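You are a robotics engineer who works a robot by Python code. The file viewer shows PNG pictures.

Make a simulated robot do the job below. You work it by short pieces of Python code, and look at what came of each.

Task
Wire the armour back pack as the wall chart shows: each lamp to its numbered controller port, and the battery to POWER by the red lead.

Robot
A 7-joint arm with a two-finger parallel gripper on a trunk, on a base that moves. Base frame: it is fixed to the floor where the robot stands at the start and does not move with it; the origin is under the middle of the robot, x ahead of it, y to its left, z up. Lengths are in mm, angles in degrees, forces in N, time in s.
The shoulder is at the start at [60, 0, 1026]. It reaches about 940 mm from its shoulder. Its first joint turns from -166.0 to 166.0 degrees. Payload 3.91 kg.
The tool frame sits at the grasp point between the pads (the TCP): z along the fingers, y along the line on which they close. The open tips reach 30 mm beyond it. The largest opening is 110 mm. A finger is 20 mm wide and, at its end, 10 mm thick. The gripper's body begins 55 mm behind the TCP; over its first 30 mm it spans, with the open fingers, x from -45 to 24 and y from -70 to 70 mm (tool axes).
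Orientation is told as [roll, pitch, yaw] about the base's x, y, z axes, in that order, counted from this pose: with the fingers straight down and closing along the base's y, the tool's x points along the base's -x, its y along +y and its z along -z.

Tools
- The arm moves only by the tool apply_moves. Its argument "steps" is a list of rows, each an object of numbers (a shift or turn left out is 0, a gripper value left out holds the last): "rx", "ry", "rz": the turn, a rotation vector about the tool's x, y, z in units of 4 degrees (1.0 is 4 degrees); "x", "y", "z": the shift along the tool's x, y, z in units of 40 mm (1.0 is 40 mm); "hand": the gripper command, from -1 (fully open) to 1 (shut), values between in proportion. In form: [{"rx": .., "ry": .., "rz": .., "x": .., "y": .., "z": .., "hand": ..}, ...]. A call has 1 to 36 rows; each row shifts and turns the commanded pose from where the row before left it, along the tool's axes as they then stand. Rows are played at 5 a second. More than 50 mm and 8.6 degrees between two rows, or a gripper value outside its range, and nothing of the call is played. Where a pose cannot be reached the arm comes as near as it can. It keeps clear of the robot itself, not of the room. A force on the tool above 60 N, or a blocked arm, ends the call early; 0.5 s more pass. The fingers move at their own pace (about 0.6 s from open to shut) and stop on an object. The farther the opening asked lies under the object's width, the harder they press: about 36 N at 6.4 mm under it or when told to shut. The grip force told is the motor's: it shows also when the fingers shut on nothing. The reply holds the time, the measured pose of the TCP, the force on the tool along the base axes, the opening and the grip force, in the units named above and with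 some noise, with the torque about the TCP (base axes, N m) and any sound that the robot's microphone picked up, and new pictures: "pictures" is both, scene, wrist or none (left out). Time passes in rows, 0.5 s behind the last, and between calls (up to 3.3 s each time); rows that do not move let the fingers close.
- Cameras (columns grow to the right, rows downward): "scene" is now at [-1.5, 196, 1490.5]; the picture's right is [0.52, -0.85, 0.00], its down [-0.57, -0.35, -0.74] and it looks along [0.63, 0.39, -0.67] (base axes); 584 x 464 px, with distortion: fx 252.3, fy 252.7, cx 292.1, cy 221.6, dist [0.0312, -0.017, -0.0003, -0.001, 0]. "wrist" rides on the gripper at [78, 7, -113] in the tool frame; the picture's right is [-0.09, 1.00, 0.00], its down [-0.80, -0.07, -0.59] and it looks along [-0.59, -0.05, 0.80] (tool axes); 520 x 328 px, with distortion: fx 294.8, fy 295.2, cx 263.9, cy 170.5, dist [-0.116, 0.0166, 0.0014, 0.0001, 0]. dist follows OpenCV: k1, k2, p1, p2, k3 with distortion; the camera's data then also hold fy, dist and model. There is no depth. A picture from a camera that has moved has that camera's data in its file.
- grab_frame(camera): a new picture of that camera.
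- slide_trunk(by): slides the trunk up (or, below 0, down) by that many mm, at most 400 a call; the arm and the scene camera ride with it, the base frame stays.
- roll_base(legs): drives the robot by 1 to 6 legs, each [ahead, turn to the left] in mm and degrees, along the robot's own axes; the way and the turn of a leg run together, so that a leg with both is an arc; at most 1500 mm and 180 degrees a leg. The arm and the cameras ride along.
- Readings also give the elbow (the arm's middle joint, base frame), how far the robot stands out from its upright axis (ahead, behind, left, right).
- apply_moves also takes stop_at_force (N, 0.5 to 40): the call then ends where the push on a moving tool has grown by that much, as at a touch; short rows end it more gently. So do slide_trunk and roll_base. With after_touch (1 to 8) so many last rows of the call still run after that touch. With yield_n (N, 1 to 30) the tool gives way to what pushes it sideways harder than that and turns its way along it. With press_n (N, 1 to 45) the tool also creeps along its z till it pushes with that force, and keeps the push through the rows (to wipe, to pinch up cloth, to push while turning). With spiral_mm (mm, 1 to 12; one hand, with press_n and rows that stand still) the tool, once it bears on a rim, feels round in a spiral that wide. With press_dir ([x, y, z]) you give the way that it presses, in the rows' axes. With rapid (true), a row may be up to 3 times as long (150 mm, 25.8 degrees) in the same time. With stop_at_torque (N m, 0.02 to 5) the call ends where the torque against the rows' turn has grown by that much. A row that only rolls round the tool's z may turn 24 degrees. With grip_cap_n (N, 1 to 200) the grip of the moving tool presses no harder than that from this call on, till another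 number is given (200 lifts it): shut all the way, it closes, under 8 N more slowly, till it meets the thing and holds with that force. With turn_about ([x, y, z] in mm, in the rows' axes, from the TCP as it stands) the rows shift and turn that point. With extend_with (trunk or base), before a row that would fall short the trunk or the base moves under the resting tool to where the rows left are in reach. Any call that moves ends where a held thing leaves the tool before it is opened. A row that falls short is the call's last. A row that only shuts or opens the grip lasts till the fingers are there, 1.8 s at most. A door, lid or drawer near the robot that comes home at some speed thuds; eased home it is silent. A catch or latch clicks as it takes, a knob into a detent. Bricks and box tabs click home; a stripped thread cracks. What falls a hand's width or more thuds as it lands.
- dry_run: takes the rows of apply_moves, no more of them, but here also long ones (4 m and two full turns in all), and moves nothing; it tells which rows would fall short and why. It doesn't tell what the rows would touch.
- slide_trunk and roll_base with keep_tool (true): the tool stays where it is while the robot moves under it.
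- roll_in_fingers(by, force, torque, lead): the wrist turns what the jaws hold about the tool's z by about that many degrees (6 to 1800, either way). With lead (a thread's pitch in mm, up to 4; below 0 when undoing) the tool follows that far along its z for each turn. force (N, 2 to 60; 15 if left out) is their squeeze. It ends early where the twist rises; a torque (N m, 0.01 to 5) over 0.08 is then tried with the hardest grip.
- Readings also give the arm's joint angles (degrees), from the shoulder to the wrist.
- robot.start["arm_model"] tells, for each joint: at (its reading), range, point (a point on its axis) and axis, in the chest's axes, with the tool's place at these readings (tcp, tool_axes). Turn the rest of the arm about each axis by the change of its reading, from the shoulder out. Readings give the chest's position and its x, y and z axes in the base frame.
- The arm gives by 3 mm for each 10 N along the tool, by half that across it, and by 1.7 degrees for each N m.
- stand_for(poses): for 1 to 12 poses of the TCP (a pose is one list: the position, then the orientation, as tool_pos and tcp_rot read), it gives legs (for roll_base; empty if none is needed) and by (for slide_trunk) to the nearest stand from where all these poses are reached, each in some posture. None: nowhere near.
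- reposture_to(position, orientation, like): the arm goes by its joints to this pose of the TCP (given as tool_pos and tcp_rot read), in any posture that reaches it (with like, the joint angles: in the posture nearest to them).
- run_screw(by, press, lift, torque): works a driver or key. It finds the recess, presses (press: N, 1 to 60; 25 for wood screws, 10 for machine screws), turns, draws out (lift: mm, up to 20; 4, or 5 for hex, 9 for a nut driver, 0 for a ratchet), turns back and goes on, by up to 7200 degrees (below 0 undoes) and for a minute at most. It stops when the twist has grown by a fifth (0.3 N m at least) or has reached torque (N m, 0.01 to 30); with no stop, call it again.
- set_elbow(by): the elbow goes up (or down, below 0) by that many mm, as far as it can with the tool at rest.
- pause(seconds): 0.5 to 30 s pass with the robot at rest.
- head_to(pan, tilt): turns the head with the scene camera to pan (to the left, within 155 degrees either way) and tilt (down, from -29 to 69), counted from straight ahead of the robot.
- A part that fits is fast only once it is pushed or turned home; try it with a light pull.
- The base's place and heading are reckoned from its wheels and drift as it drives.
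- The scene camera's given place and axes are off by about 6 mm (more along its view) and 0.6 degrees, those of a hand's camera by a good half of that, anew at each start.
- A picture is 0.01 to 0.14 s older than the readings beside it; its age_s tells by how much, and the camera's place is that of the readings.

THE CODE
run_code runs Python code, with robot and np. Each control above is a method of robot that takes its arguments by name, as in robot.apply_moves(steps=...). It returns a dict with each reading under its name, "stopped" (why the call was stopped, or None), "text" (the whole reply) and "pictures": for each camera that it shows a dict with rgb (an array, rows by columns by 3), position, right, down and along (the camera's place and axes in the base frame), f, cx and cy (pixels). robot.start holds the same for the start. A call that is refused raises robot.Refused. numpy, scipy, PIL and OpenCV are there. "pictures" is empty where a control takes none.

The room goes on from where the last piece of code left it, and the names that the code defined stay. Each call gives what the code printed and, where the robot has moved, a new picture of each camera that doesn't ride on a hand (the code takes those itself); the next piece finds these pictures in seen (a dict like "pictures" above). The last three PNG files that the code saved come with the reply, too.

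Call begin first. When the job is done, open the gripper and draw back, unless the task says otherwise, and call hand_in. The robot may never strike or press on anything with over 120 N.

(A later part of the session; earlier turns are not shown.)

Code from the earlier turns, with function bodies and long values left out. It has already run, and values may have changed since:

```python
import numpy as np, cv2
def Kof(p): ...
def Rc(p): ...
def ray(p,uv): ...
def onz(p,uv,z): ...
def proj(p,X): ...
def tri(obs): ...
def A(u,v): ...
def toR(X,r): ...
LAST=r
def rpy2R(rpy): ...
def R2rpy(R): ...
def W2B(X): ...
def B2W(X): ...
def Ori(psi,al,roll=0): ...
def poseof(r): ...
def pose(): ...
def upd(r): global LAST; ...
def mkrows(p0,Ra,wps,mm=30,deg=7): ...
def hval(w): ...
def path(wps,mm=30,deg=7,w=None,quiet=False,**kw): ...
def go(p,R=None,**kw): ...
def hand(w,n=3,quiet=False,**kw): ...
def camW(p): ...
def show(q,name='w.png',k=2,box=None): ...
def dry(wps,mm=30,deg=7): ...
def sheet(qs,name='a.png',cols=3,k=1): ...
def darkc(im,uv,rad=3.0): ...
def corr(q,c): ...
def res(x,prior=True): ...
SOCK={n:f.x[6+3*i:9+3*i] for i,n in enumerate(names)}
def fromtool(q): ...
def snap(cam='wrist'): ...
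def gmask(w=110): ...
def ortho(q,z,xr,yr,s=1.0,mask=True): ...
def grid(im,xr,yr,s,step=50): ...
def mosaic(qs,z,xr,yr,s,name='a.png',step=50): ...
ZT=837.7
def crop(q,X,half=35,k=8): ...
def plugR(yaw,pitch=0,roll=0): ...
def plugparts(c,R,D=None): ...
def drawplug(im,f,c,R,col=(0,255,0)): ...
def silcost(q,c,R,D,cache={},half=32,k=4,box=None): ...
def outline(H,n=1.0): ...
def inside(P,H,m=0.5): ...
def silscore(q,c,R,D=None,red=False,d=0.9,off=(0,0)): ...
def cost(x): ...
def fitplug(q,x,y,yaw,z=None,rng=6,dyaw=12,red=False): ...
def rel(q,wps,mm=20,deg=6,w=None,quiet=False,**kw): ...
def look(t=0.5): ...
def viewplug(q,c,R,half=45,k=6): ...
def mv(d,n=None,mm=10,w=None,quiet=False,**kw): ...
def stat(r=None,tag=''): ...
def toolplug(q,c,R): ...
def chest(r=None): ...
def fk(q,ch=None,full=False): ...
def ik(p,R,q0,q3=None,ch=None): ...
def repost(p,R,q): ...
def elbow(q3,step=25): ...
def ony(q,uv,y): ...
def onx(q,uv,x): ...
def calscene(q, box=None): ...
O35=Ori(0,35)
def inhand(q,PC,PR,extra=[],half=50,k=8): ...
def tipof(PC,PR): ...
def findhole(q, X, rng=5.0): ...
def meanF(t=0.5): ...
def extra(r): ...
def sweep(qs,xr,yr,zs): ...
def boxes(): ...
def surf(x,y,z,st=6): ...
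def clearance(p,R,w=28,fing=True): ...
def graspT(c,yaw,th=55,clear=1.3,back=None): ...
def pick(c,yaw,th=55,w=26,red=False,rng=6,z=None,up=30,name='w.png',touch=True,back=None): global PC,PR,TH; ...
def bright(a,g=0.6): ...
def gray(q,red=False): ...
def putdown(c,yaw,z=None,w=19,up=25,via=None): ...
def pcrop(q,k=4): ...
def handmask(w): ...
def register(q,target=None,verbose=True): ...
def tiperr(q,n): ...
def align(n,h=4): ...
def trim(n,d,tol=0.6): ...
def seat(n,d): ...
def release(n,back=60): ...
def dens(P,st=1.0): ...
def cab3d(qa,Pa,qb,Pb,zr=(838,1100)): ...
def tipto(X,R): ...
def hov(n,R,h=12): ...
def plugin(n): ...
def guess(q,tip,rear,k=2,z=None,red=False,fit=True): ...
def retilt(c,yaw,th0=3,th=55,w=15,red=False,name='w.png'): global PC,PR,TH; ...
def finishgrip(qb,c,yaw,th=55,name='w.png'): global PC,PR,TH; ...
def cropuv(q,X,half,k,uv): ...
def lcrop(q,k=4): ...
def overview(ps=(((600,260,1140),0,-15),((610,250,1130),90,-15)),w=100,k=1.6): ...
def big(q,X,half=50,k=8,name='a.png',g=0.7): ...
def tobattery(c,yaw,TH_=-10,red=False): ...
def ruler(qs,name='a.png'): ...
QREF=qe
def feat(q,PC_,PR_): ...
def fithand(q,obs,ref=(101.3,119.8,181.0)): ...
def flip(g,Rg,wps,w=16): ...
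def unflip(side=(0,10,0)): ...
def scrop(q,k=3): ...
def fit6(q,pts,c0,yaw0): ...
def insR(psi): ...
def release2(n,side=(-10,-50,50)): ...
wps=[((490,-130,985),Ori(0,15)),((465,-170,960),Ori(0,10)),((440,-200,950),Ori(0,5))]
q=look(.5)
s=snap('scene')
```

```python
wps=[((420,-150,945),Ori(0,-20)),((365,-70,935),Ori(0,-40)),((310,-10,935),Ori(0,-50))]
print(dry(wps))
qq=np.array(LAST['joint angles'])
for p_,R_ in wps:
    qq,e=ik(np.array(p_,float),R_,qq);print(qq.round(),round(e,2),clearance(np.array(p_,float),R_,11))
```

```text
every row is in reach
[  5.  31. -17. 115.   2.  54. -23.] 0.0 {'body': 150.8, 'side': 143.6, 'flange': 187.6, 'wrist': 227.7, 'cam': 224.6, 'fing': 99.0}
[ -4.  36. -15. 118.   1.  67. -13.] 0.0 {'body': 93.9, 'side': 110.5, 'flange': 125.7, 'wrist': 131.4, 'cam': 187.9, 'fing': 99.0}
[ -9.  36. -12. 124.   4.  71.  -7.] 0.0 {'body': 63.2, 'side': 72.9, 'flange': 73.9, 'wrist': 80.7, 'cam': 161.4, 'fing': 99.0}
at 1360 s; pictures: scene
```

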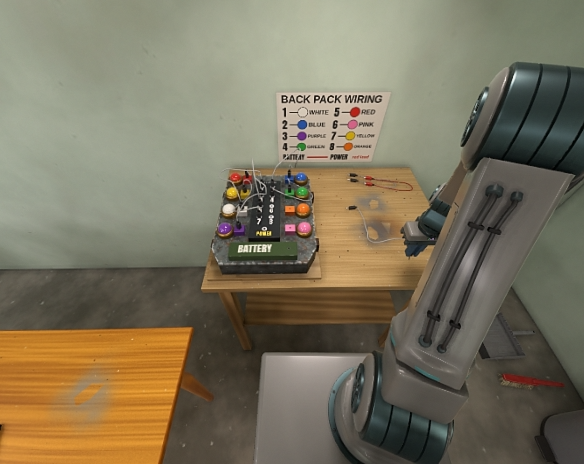

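```python
r=path(wps,mm=12,deg=6,stop_at_force=6);q=look(.5);s=snap('scene');sheet([scrop(s,3)],'s.png',cols=1);show(q,'w.png',1.6)
```

```text
t 1369.5 p [308.5 -10.3 936.2] psi 0.4 al -50.0 F [-0.6  0.3  0.3] w 10.5 g 36.1 q [-10  36 -13 125   4  71  -8] stop None
at 1370 s; pictures: scene, s.png, w.png
```

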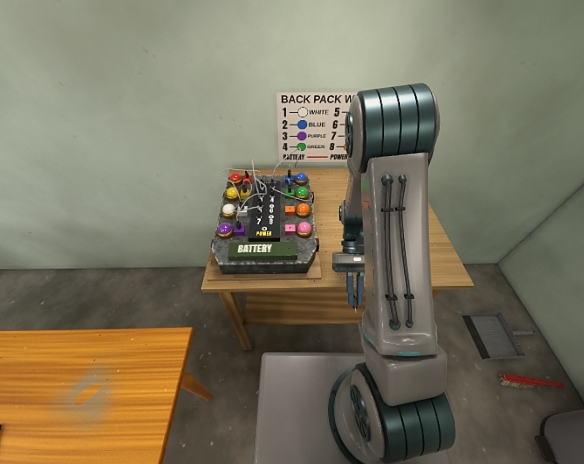

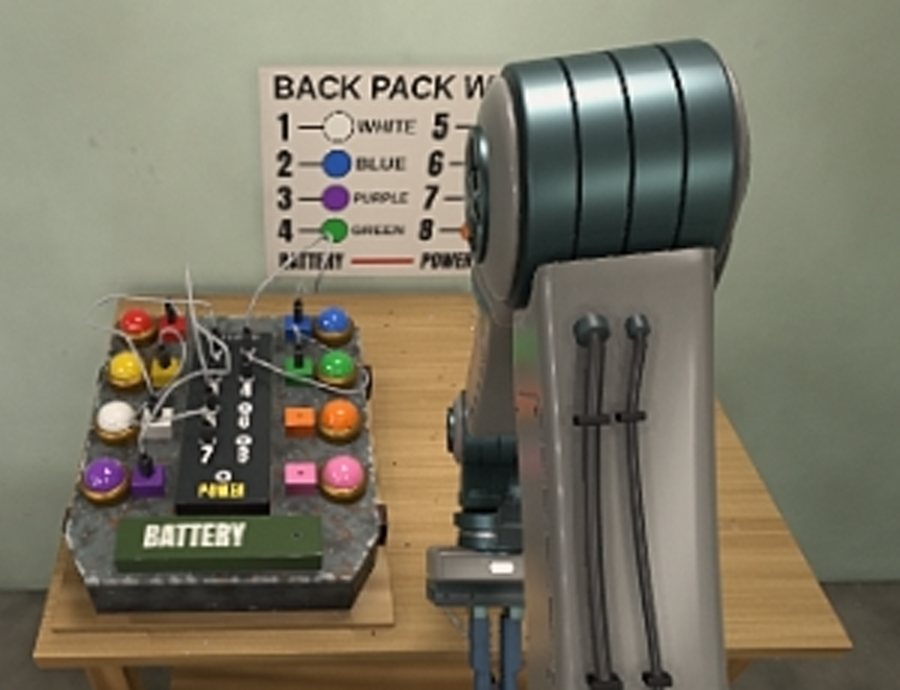

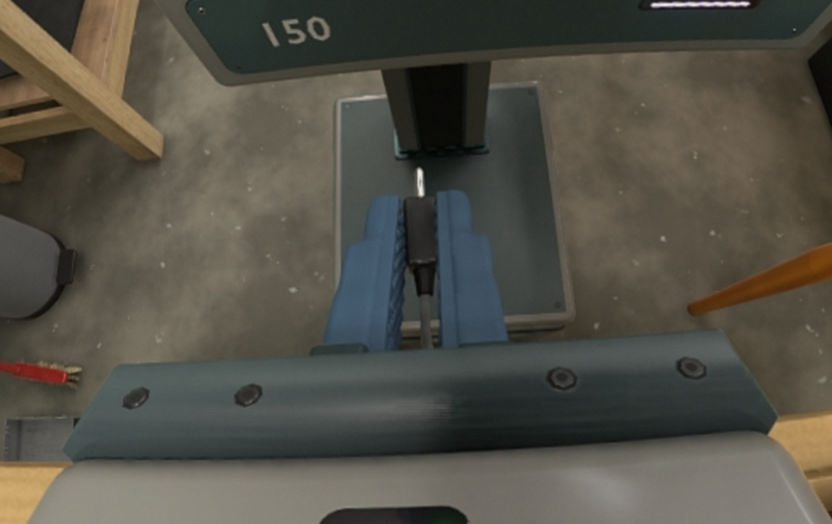

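```python
RI=insR(0);print(hov('orange',RI))
wps=[((380,-10,985),Ori(0,-30)),((470,20,1030),Ori(0,5)),((545,80,1035),RI)]
print(dry(wps))
r=path(wps,mm=15,deg=6);q=look(.5);s=snap('scene');sheet([scrop(s,3)],'s.png',cols=1);show(q,'w.png',1.6)
```

```text
[589.96 161.54 996.47]
every row is in reach
 t 1375.0 p [ 545.4   78.1 1033.7] psi -0.3 al 33.6 F [0.2 0.  0.4] w 10.5 g 36.2 q [-33  15 -23 126  -8   6  20] stop None
at 1376 s; pictures: scene, s.png, w.png
```

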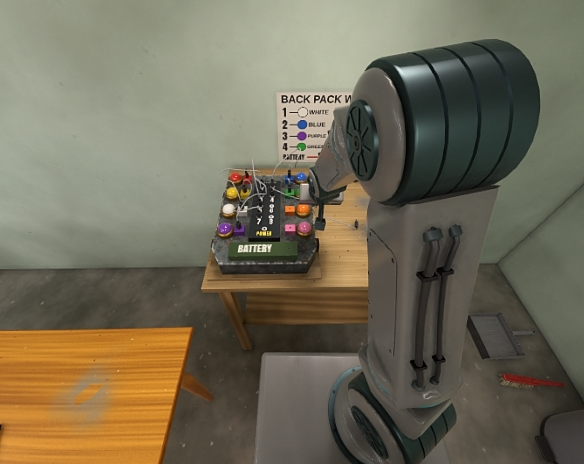

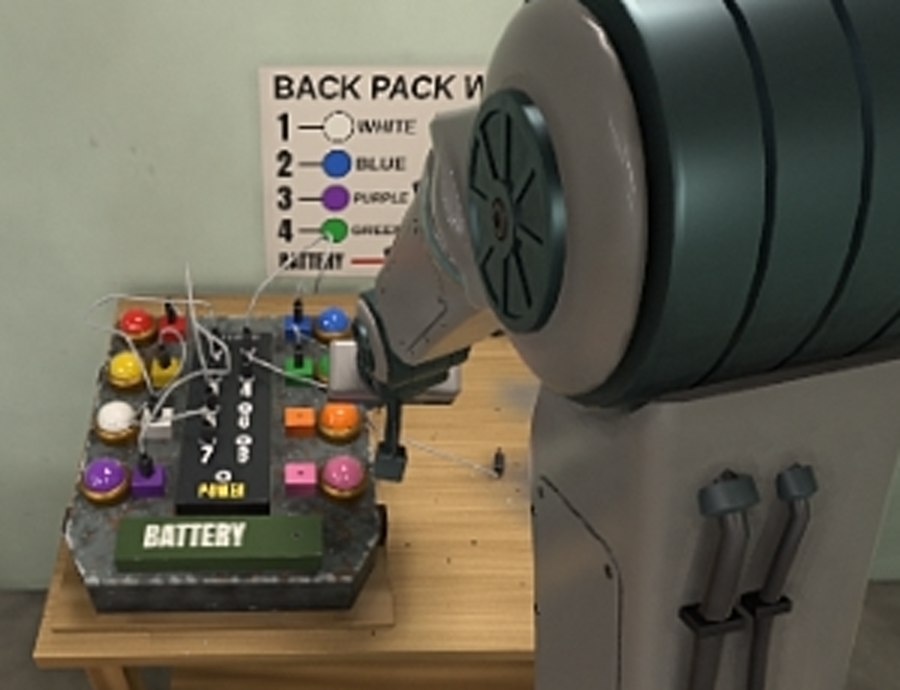

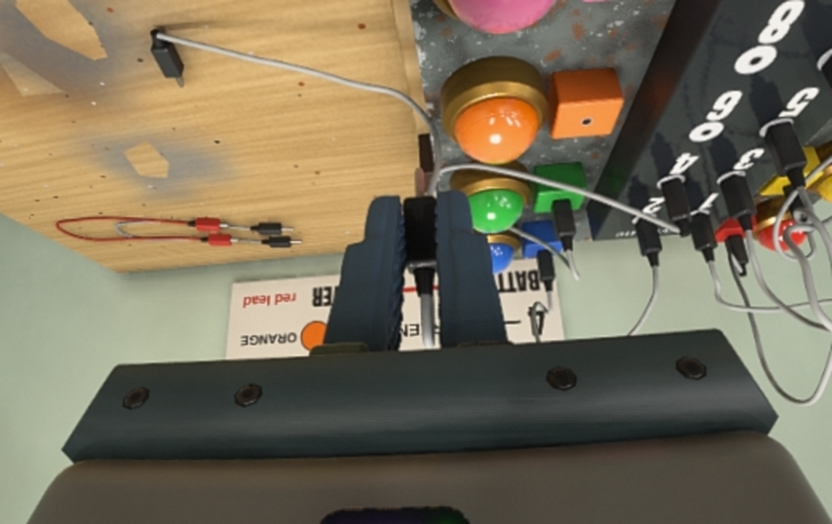

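```python
r=path([(hov('orange',RI,35)+[-10,-20,0],RI),(hov('orange',RI,12),RI)],mm=10,stop_at_force=3.5)
d=align('orange')
s=snap('scene');sheet([scrop(s,3)],'s.png',cols=1);show(snap(),'a.png',1.6)
```

```text
t 1380.2 p [591.7 161.7 996.7] psi 0.2 al 33.4 F [-1.4  0.8  0.4] w 10.5 g 35.8 q [-42  28 -25 115  -5   7  27] stop None
reg [-2.54 -0.83 -0.23  0.02  0.13 -0.1 ] {'orange': 0.2, 'p6': 0.1, 'p8': 0.3}
err [ -1.24  -1.06 -11.24]
reg [-0.17 -1.62 -0.04 -0.    0.06 -0.04] {'orange': 0.1, 'p6': 0.1, 'p8': 0.1}
err [-0.03  0.44 -2.67]
at 1382 s; pictures: scene, w.png, s.png, a.png
```

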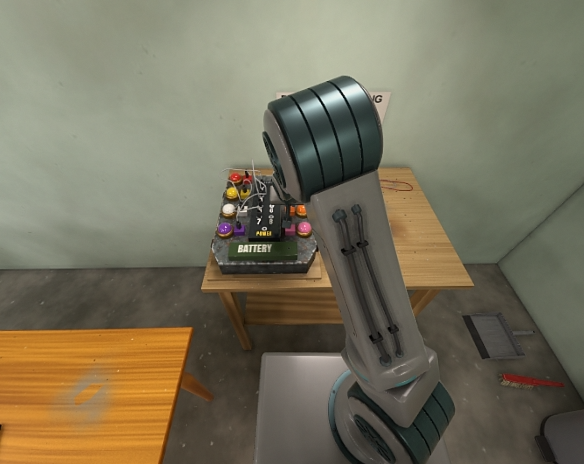

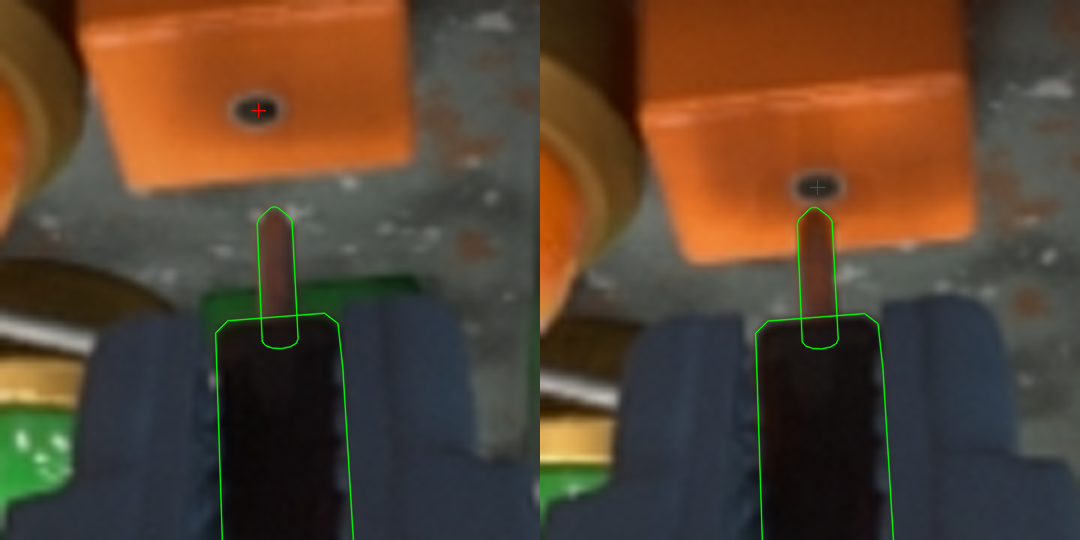

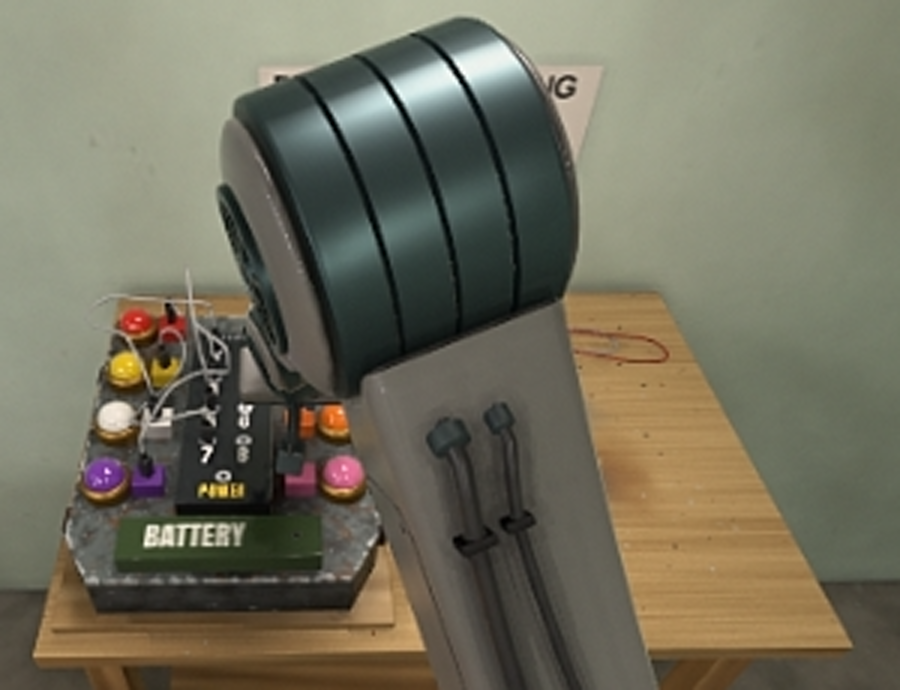

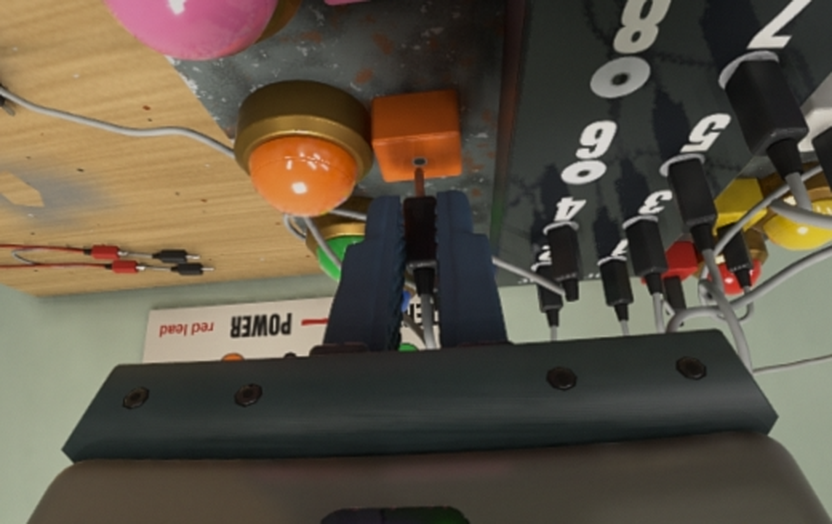

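```python
d=trim('orange',d);ok=seat('orange',d);print(ok)
if ok:
    release('orange');q=look();show(q,'a.png',1.6);stat()
```

```text
t 1384.9 p [590.3 160.4 981.5] psi 0.1 al 33.8 F [-0.9 -0.   1.4] w 10.5 g 36.6 q [-41  30 -25 116  -5   5  27] stop stopped in row 6: the force on the tool changed by as much as was asked; the commanded pose now lies on the row's line, as far along as the tool got
first True [ 0.95 -0.63  0.13] depth 2.5
8 ['heard: snap'] [-0.02  0.72  8.83]
[(3.2, 1.5), (4.9, 3.0), (7.7, 2.6), (8.4, 4.4), (8.1, 6.1), (9.4, 8.9), (10.1, 10.4), (11.9, 8.8), (13.6, 8.8), (14.0, 11.1), (13.8, 13.1), (14.0, 16.2)] [ 0.48  0.06 16.19]
pull [ 0.01 -0.39 -2.04] depth 13.4
True
 t 1404.8 p [ 558.2  159.7 1070. ] psi 0.2 al 33.7 F [-0.5  0.2  0.2] w 17.8 g 0.0 q [-53  18 -35 118  -8  16  28] stop None
    ['mean force: [0.23, 0.04, -0.12]']
at 1405 s; pictures: scene, w.png, a.png
```

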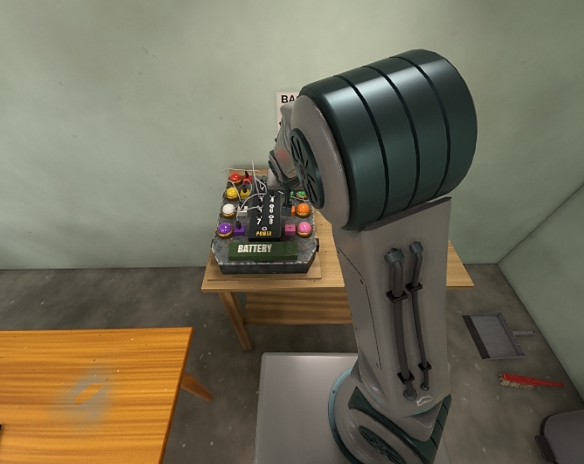

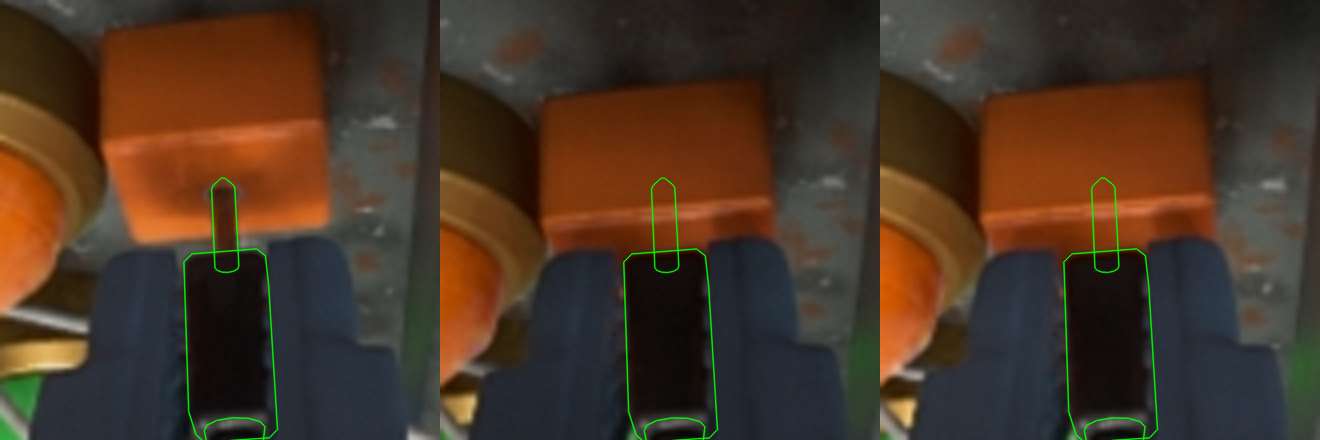

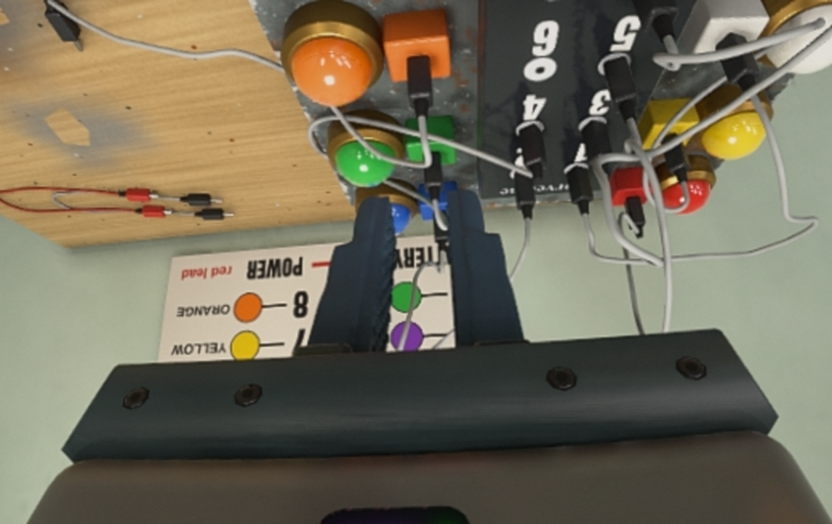

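```python
cm=onz(q,(62/1.6,22/1.6),ZT+5);print(cm)
wps=[((580,40,1100),Ori(20,20)),((600,-60,1090),Ori(90,0)),((600,-70,1020),Ori(160,-25)),((cm[0]-25,cm[1],940),Ori(180,-40))]
print(dry(wps))
r=path(wps,mm=25,deg=7,w=30);q=look();show(q,'w.png',2)
```

```text
[625.69 -84.29 842.7 ]
every row is in reach
 t 1412.1 p [599.5 -83.3 937.6] psi 180.0 al -39.9 F [ 0.4 -0.2  0.4] w 29.7 g 0.1 q [   6   32   -6  123  -36  -17 -152] stop None
at 1413 s; pictures: scene, w.png
```

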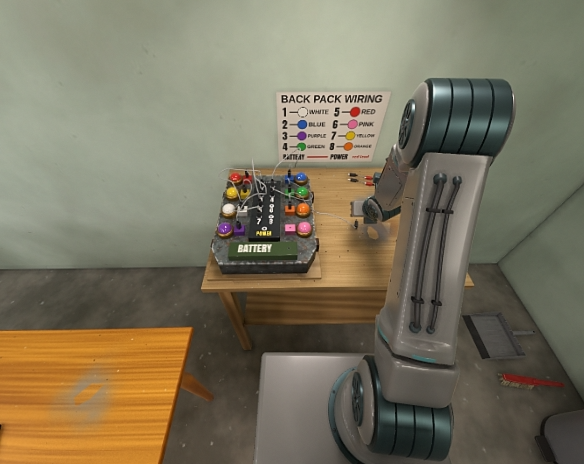

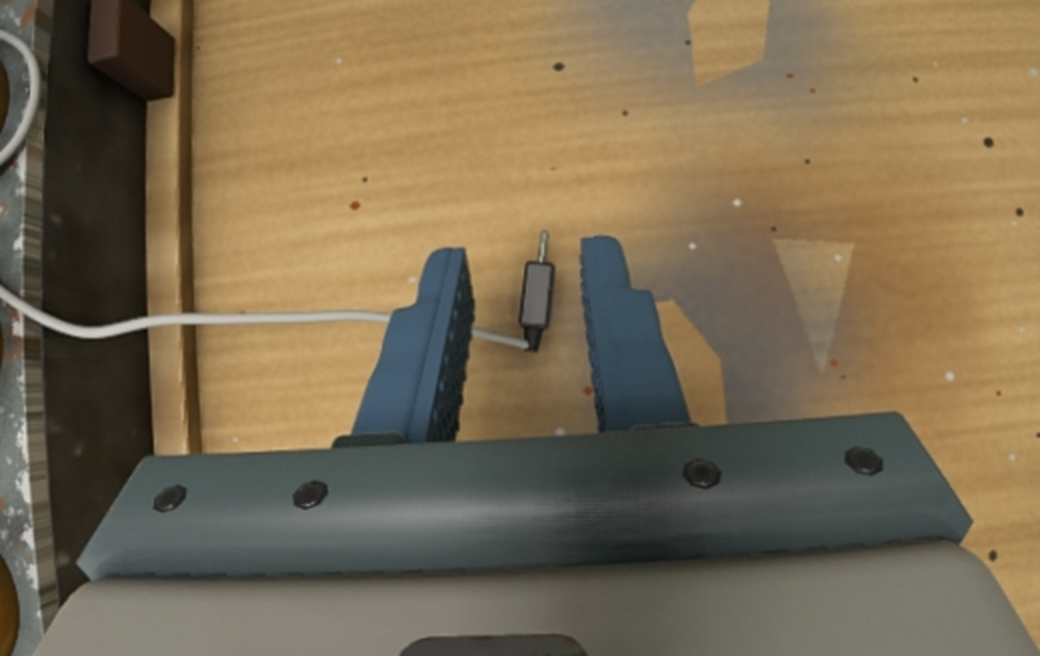

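```python
c,yaw=guess(q,(544,230),(531,350),k=2)
gp,gR=graspT(c,yaw,55);print(gp,ik(gp,gR,np.array(LAST['joint angles'])))
qd=pick(c,yaw,th=55,w=18)
stat();ruler([QREF,qd])
```

```text
len 48.6 [624.13 -81.3  843.3 ] -9.9
[625.11 -81.37 843.3 ] -10.5 40
[603.78 -76.92 865.05] (array([  -7.62,   48.09,  -15.91,  126.56,   -1.25,  -47.93, -165.41]), np.float64(0.0001264863098569877))
clear {'body': 39.2, 'side': 22.0, 'flange': 51.9, 'wrist': 62.8, 'cam': 135.6, 'fing': 99.0}
fit [624.5  -82.01 843.3 ] -10.5 32
fit [624.62 -83.44 843.3 ] -10.4 34
touch True [-1.51 -1.59  0.15]
 t 1420.4 p [601.  -79.9 866.3] psi 170.0 al -55.2 F [0.1 0.5 0.6] w 11.0 g 36.4 q [ -18   52  -28  127   -7  -49 -153] stop None
    ['mean force: [0.14, -0.02, 0.03]']
 t 1421.6 p [601.6 -80.1 876.9] psi 169.7 al -55.1 F [0.2 0.9 0. ] w 11.0 g 36.4 q [ -18   50  -29  127   -7  -48 -153] stop None
    ['mean force: [-0.04, -0.02, -0.29]']
at 1422 s; pictures: scene, w.png, a.png
```

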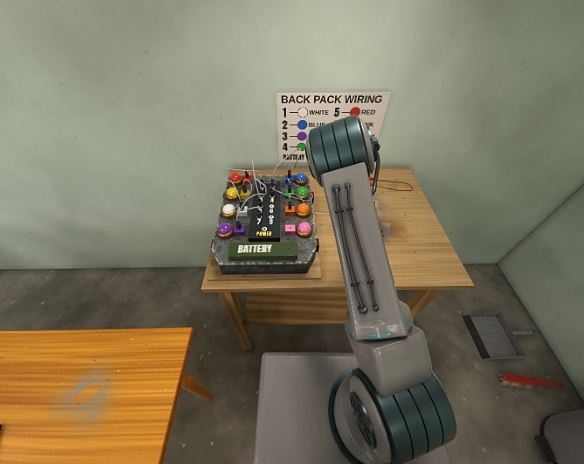

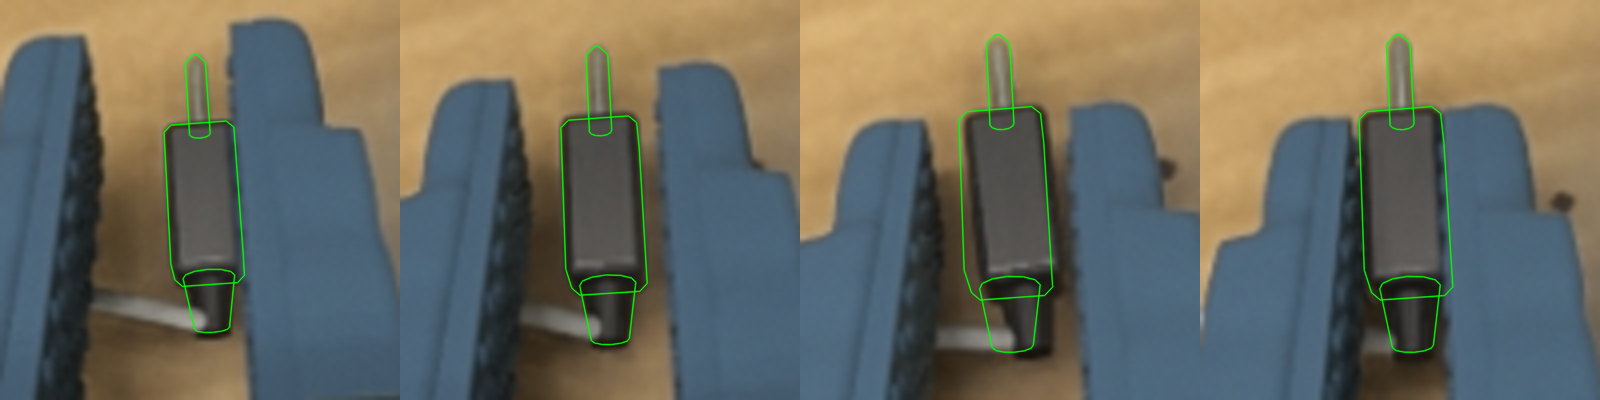

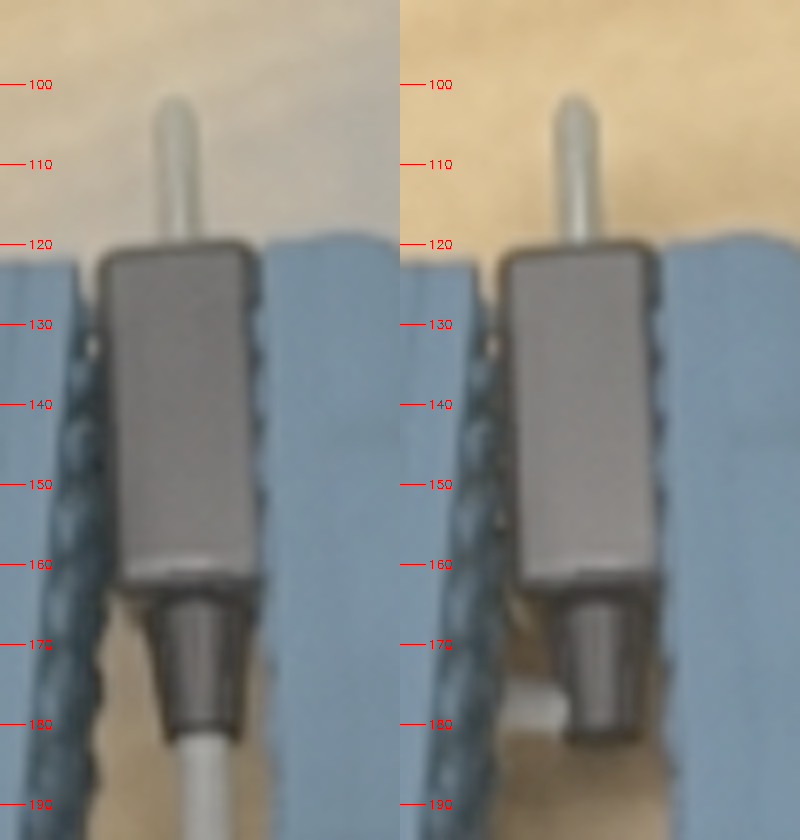

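```python
PC,PR=fithand(qd,(101.1,119.6,181.8))
go((605,-65,950),Ori(165,-42),mm=15)
elbow(15)
RI=insR(25)
wps=[((590,-30,1000),Ori(120,-15)),((560,30,1030),Ori(70,15)),((535,110,1030),RI)]
print(dry(wps))
r=path(wps,mm=15,deg=6);q=look(.5);s=snap('scene');sheet([scrop(s,3)],'s.png',cols=1);show(q,'w.png',1.6)
```

```text
hand [-0.25 -1.07  0.27] [-0.36  0.97 -0.56 -0.27  0.38]
 t 1423.1 p [605.7 -64.8 952.1] psi 165.0 al -41.8 F [-0.9  0.5 -0.5] w 11.0 g 35.9 q [ -19   33  -27  123  -16  -15 -148] stop None
 t 1424.2 p [605.1 -65.4 951.5] psi 165.2 al -41.9 F [-0.1 -0.8 -0.2] w 11.0 g 36.5 q [ -14   32  -22  123   -7  -15 -158] stop None
every row is in reach
 t 1430.3 p [ 536.8  110.9 1029.6] psi 24.6 al 35.9 F [-0.  -0.1  1.2] w 11.0 g 35.8 q [-32  16 -25 128  84  15 -94] stop None
at 1431 s; pictures: scene, s.png, w.png
```

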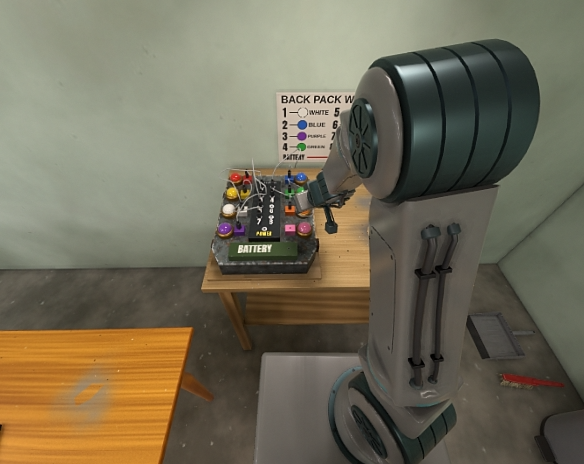

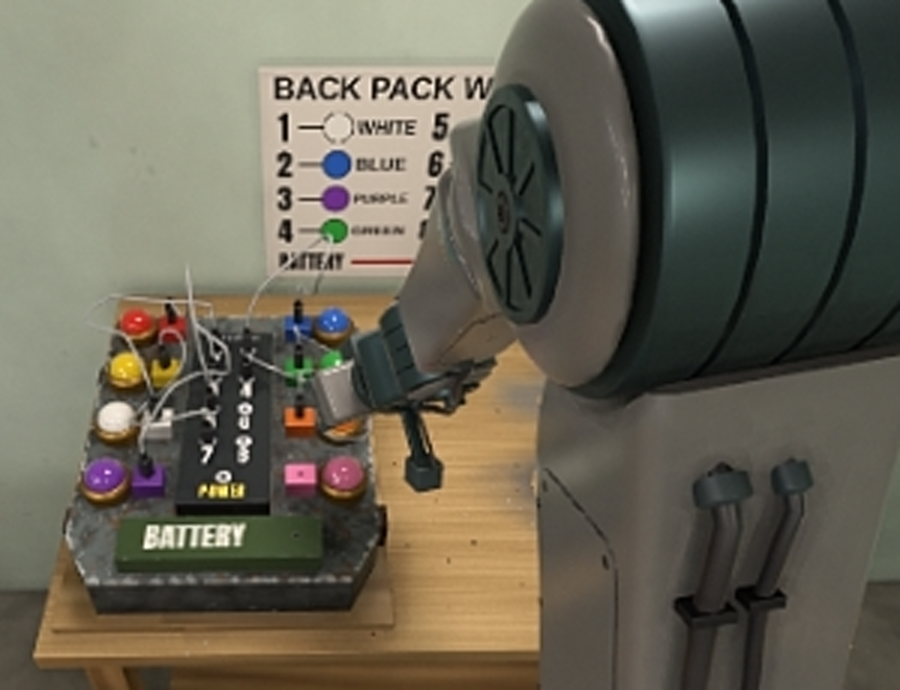

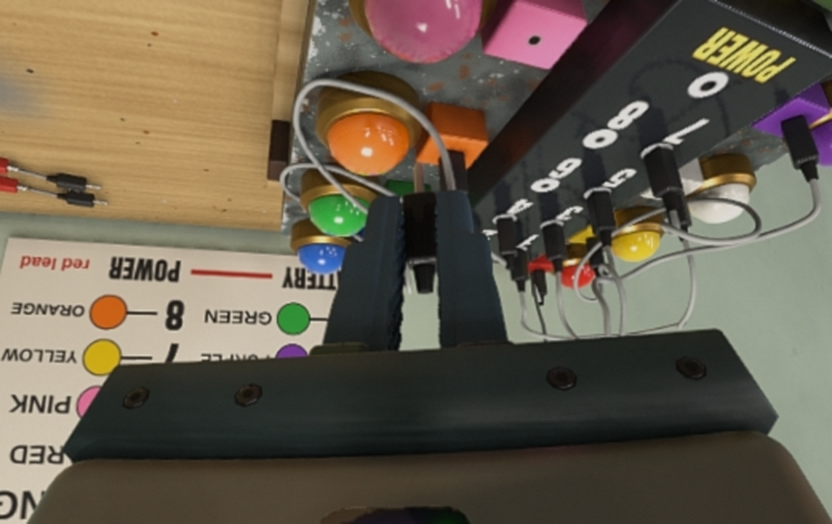

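```python
wps=[(hov('p8',RI,30)+[-12,-25,0],RI),(hov('p8',RI,12),RI)]
print(dry(wps))
r=path(wps,mm=10,stop_at_force=3.5)
show(look(),'a.png',1.6)
```

```text
every row is in reach
 t 1435.7 p [ 543.8  214.1 1004.9] psi 24.8 al 36.0 F [-0.7 -0.1 -0.1] w 11.0 g 36.0 q [-38  22 -17 123  94   7 -93] stop None
at 1436 s; pictures: scene, a.png
```

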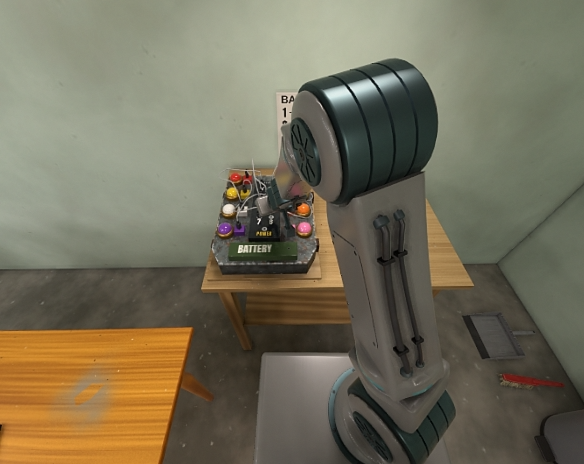

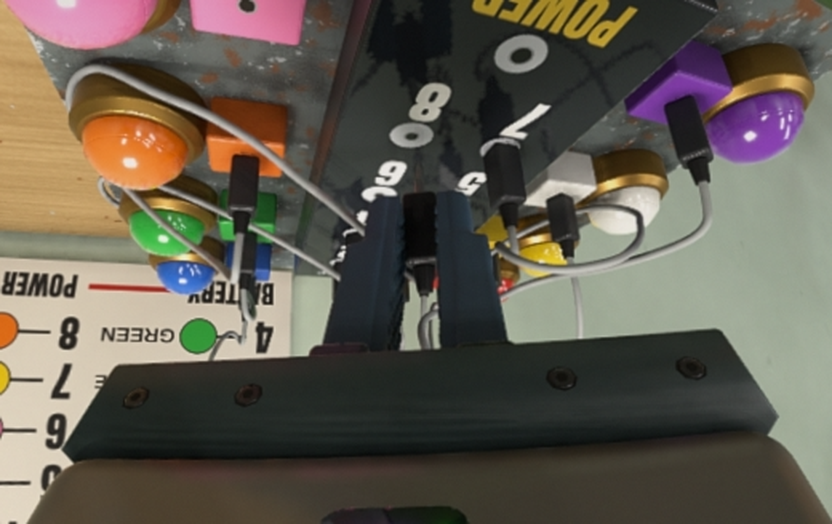

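```python
ok=plugin('p8');print(ok)
if ok:
    q1,r=release2('p8');q=look();sheet([q1,q],'a.png',cols=2,k=1.5);stat()
```

```text
reg [-0.42  0.01 -1.37  0.    0.03  0.  ] {'P': 16.8, 'p8': 0.0}
err [ -1.24  -2.38 -10.22]
reg [-0.47 -2.43 -1.77 -0.01 -0.    0.08] {'P': 2.7, 'p8': 0.2, 'pink': 0.2}
err [ 1.76  0.97 -5.33]
trim [ 0.79 -0.05 -5.36]
trim [-0.46 -0.12 -5.1 ]
 t 1442.8 p [544.  211.3 992.5] psi 24.9 al 36.1 F [-0.9 -0.5  1.1] w 11.0 g 36.2 q [ -42   24  -22  123  107   10 -104] stop stopped in row 8: the force on the tool changed by as much as was asked; the commanded pose now lies on the row's line, as far along as the tool got
first True [-0.47 -0.03  1.27] depth 2.1
on surface? [(np.float64(2.4), np.float64(5.4)), (np.float64(2.6), np.float64(9.2))] [-0.84 -0.3   9.19]
False
at 1445 s; pictures: scene, w.png
```

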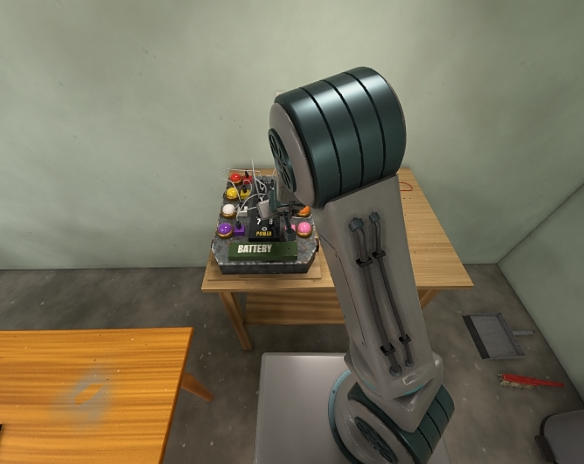

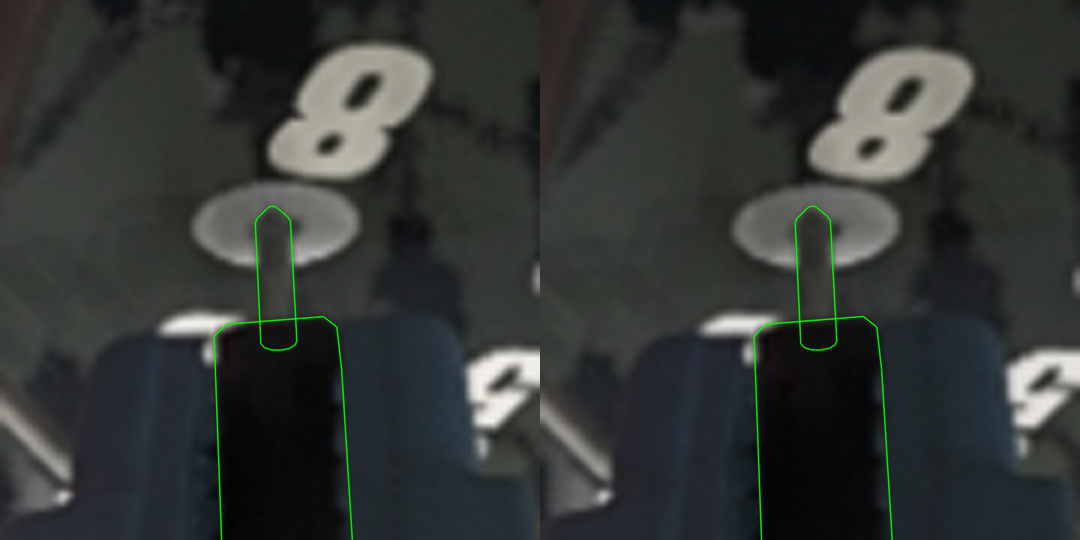

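```python
q=look();big(q,SOCK['p8'],half=20,k=24,name='a.png',g=0.6)
qc=q
mv([0,0,8],mm=4)
q=look();big(q,SOCK['p8'],half=20,k=24,name='b.png',g=0.6)
tp=qc['T'][0]+qc['T'][1]@tipof(PC,PR);print(tp,proj(qc,tp),proj(qc,SOCK['p8']))
```

```text
 t 1446.5 p [544.8 210.8 994.7] psi 24.9 al 36.0 F [0.8 0.4 0.2] w 11.0 g 35.8 q [ -41   24  -21  123  105    9 -102] stop None
[565.03 220.72 942.62] [[260.91 101.3 ]] [[263.41 104.11]]
at 1447 s; pictures: scene, a.png, b.png
```

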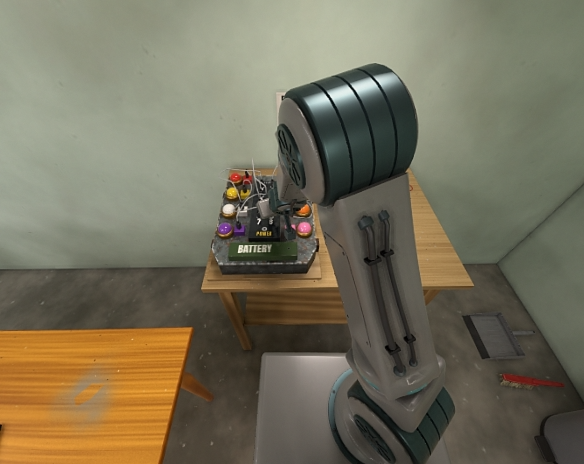

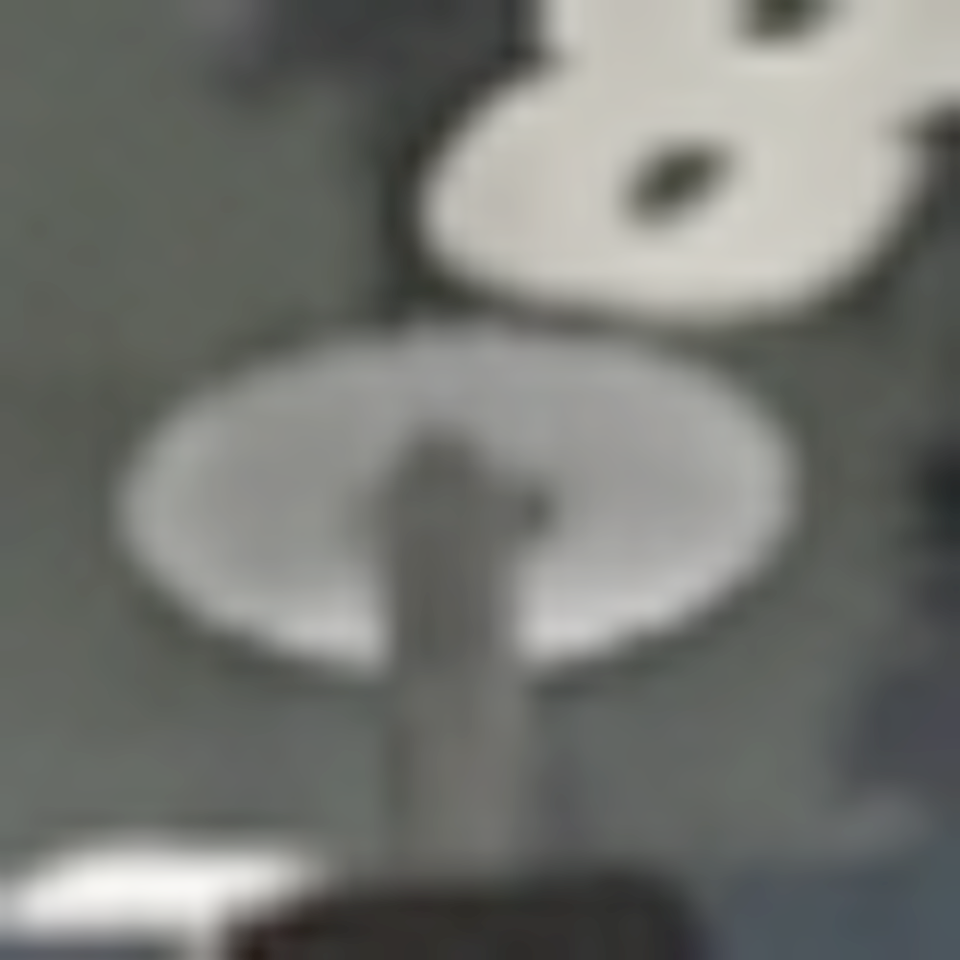

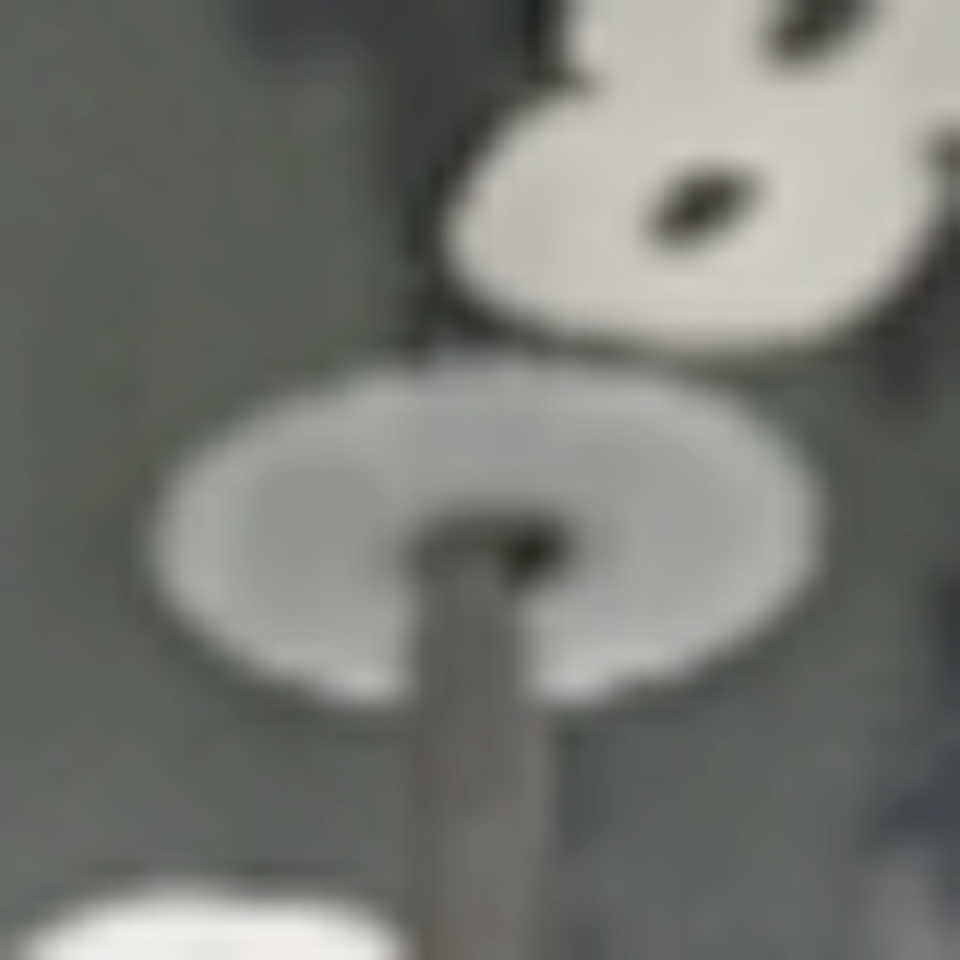

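```python
qr=register(qc,'p8')
uh=proj(qr,SOCK['p8'])[0];print(uh)
ut=uh+np.array([437-460,424-505])/24
Xt=onz(qr,ut,944.4);print('tip at contact',Xt,'miss',SOCK['p8']-Xt)
tm=qr['T'][0]+qr['T'][1]@tipof(PC,PR);dl=qr['T'][1].T@(Xt-tm);print('model shift',dl,np.linalg.norm(dl))
q=register(look(),'p8');print(tiperr(q,'p8'))
```

```text
reg [ 1.29  0.37 -1.73  0.15  0.06 -0.12] {'P': 0.5, 'p8': 4.2, 'pink': 0.2}
[263.59 105.51]
tip at contact [561.38 220.3  944.4 ] miss [ 3.57  1.9  -0.04]
model shift [ 1.81  1.28 -5.68] 6.099349460167666
reg [-1.48 -0.69 -0.8   0.06 -0.11  0.07] {'P': 2.1, 'p8': 0.3, 'pink': 0.3}
[-0.46  1.01 -0.33]
at 1447 s; pictures: scene
```

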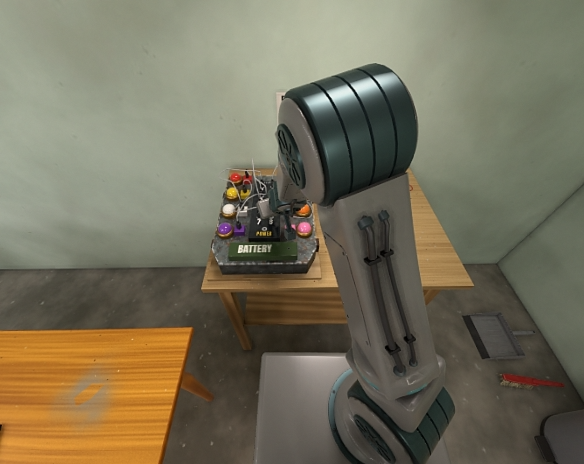

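```python
mv([2.9,1.7,0],quiet=True);q=look();big(q,SOCK['p8'],half=20,k=24,name='b.png',g=0.6)
ok=seat('p8',np.array([0,0,-2.5]));print(ok)
```

```text
t 1450.5 p [547.1 213.8 991.1] psi 24.8 al 36.1 F [-0.3 -0.4  0.3] w 11.0 g 36.6 q [ -42   25  -22  123  106   10 -103] stop stopped in row 5: the force on the tool changed by as much as was asked; the commanded pose now lies on the row's line, as far along as the tool got
first True [-0.09 -1.14  0.15] depth 1.7
8 ['heard: snap'] [-0.14 -0.11  8.67]
[(4.0, 0.3), (4.6, 2.5), (7.0, 2.1), (7.8, 2.8), (9.3, 6.3), (9.8, 8.8), (10.2, 10.0), (12.2, 11.3), (13.5, 8.7), (14.5, 9.3), (14.6, 11.3), (14.7, 16.2)] [-0.95 -0.65 16.22]
pull [-0.03  3.68 -2.76] depth 14.3
True
at 1466 s; pictures: scene, b.png, w.png
```

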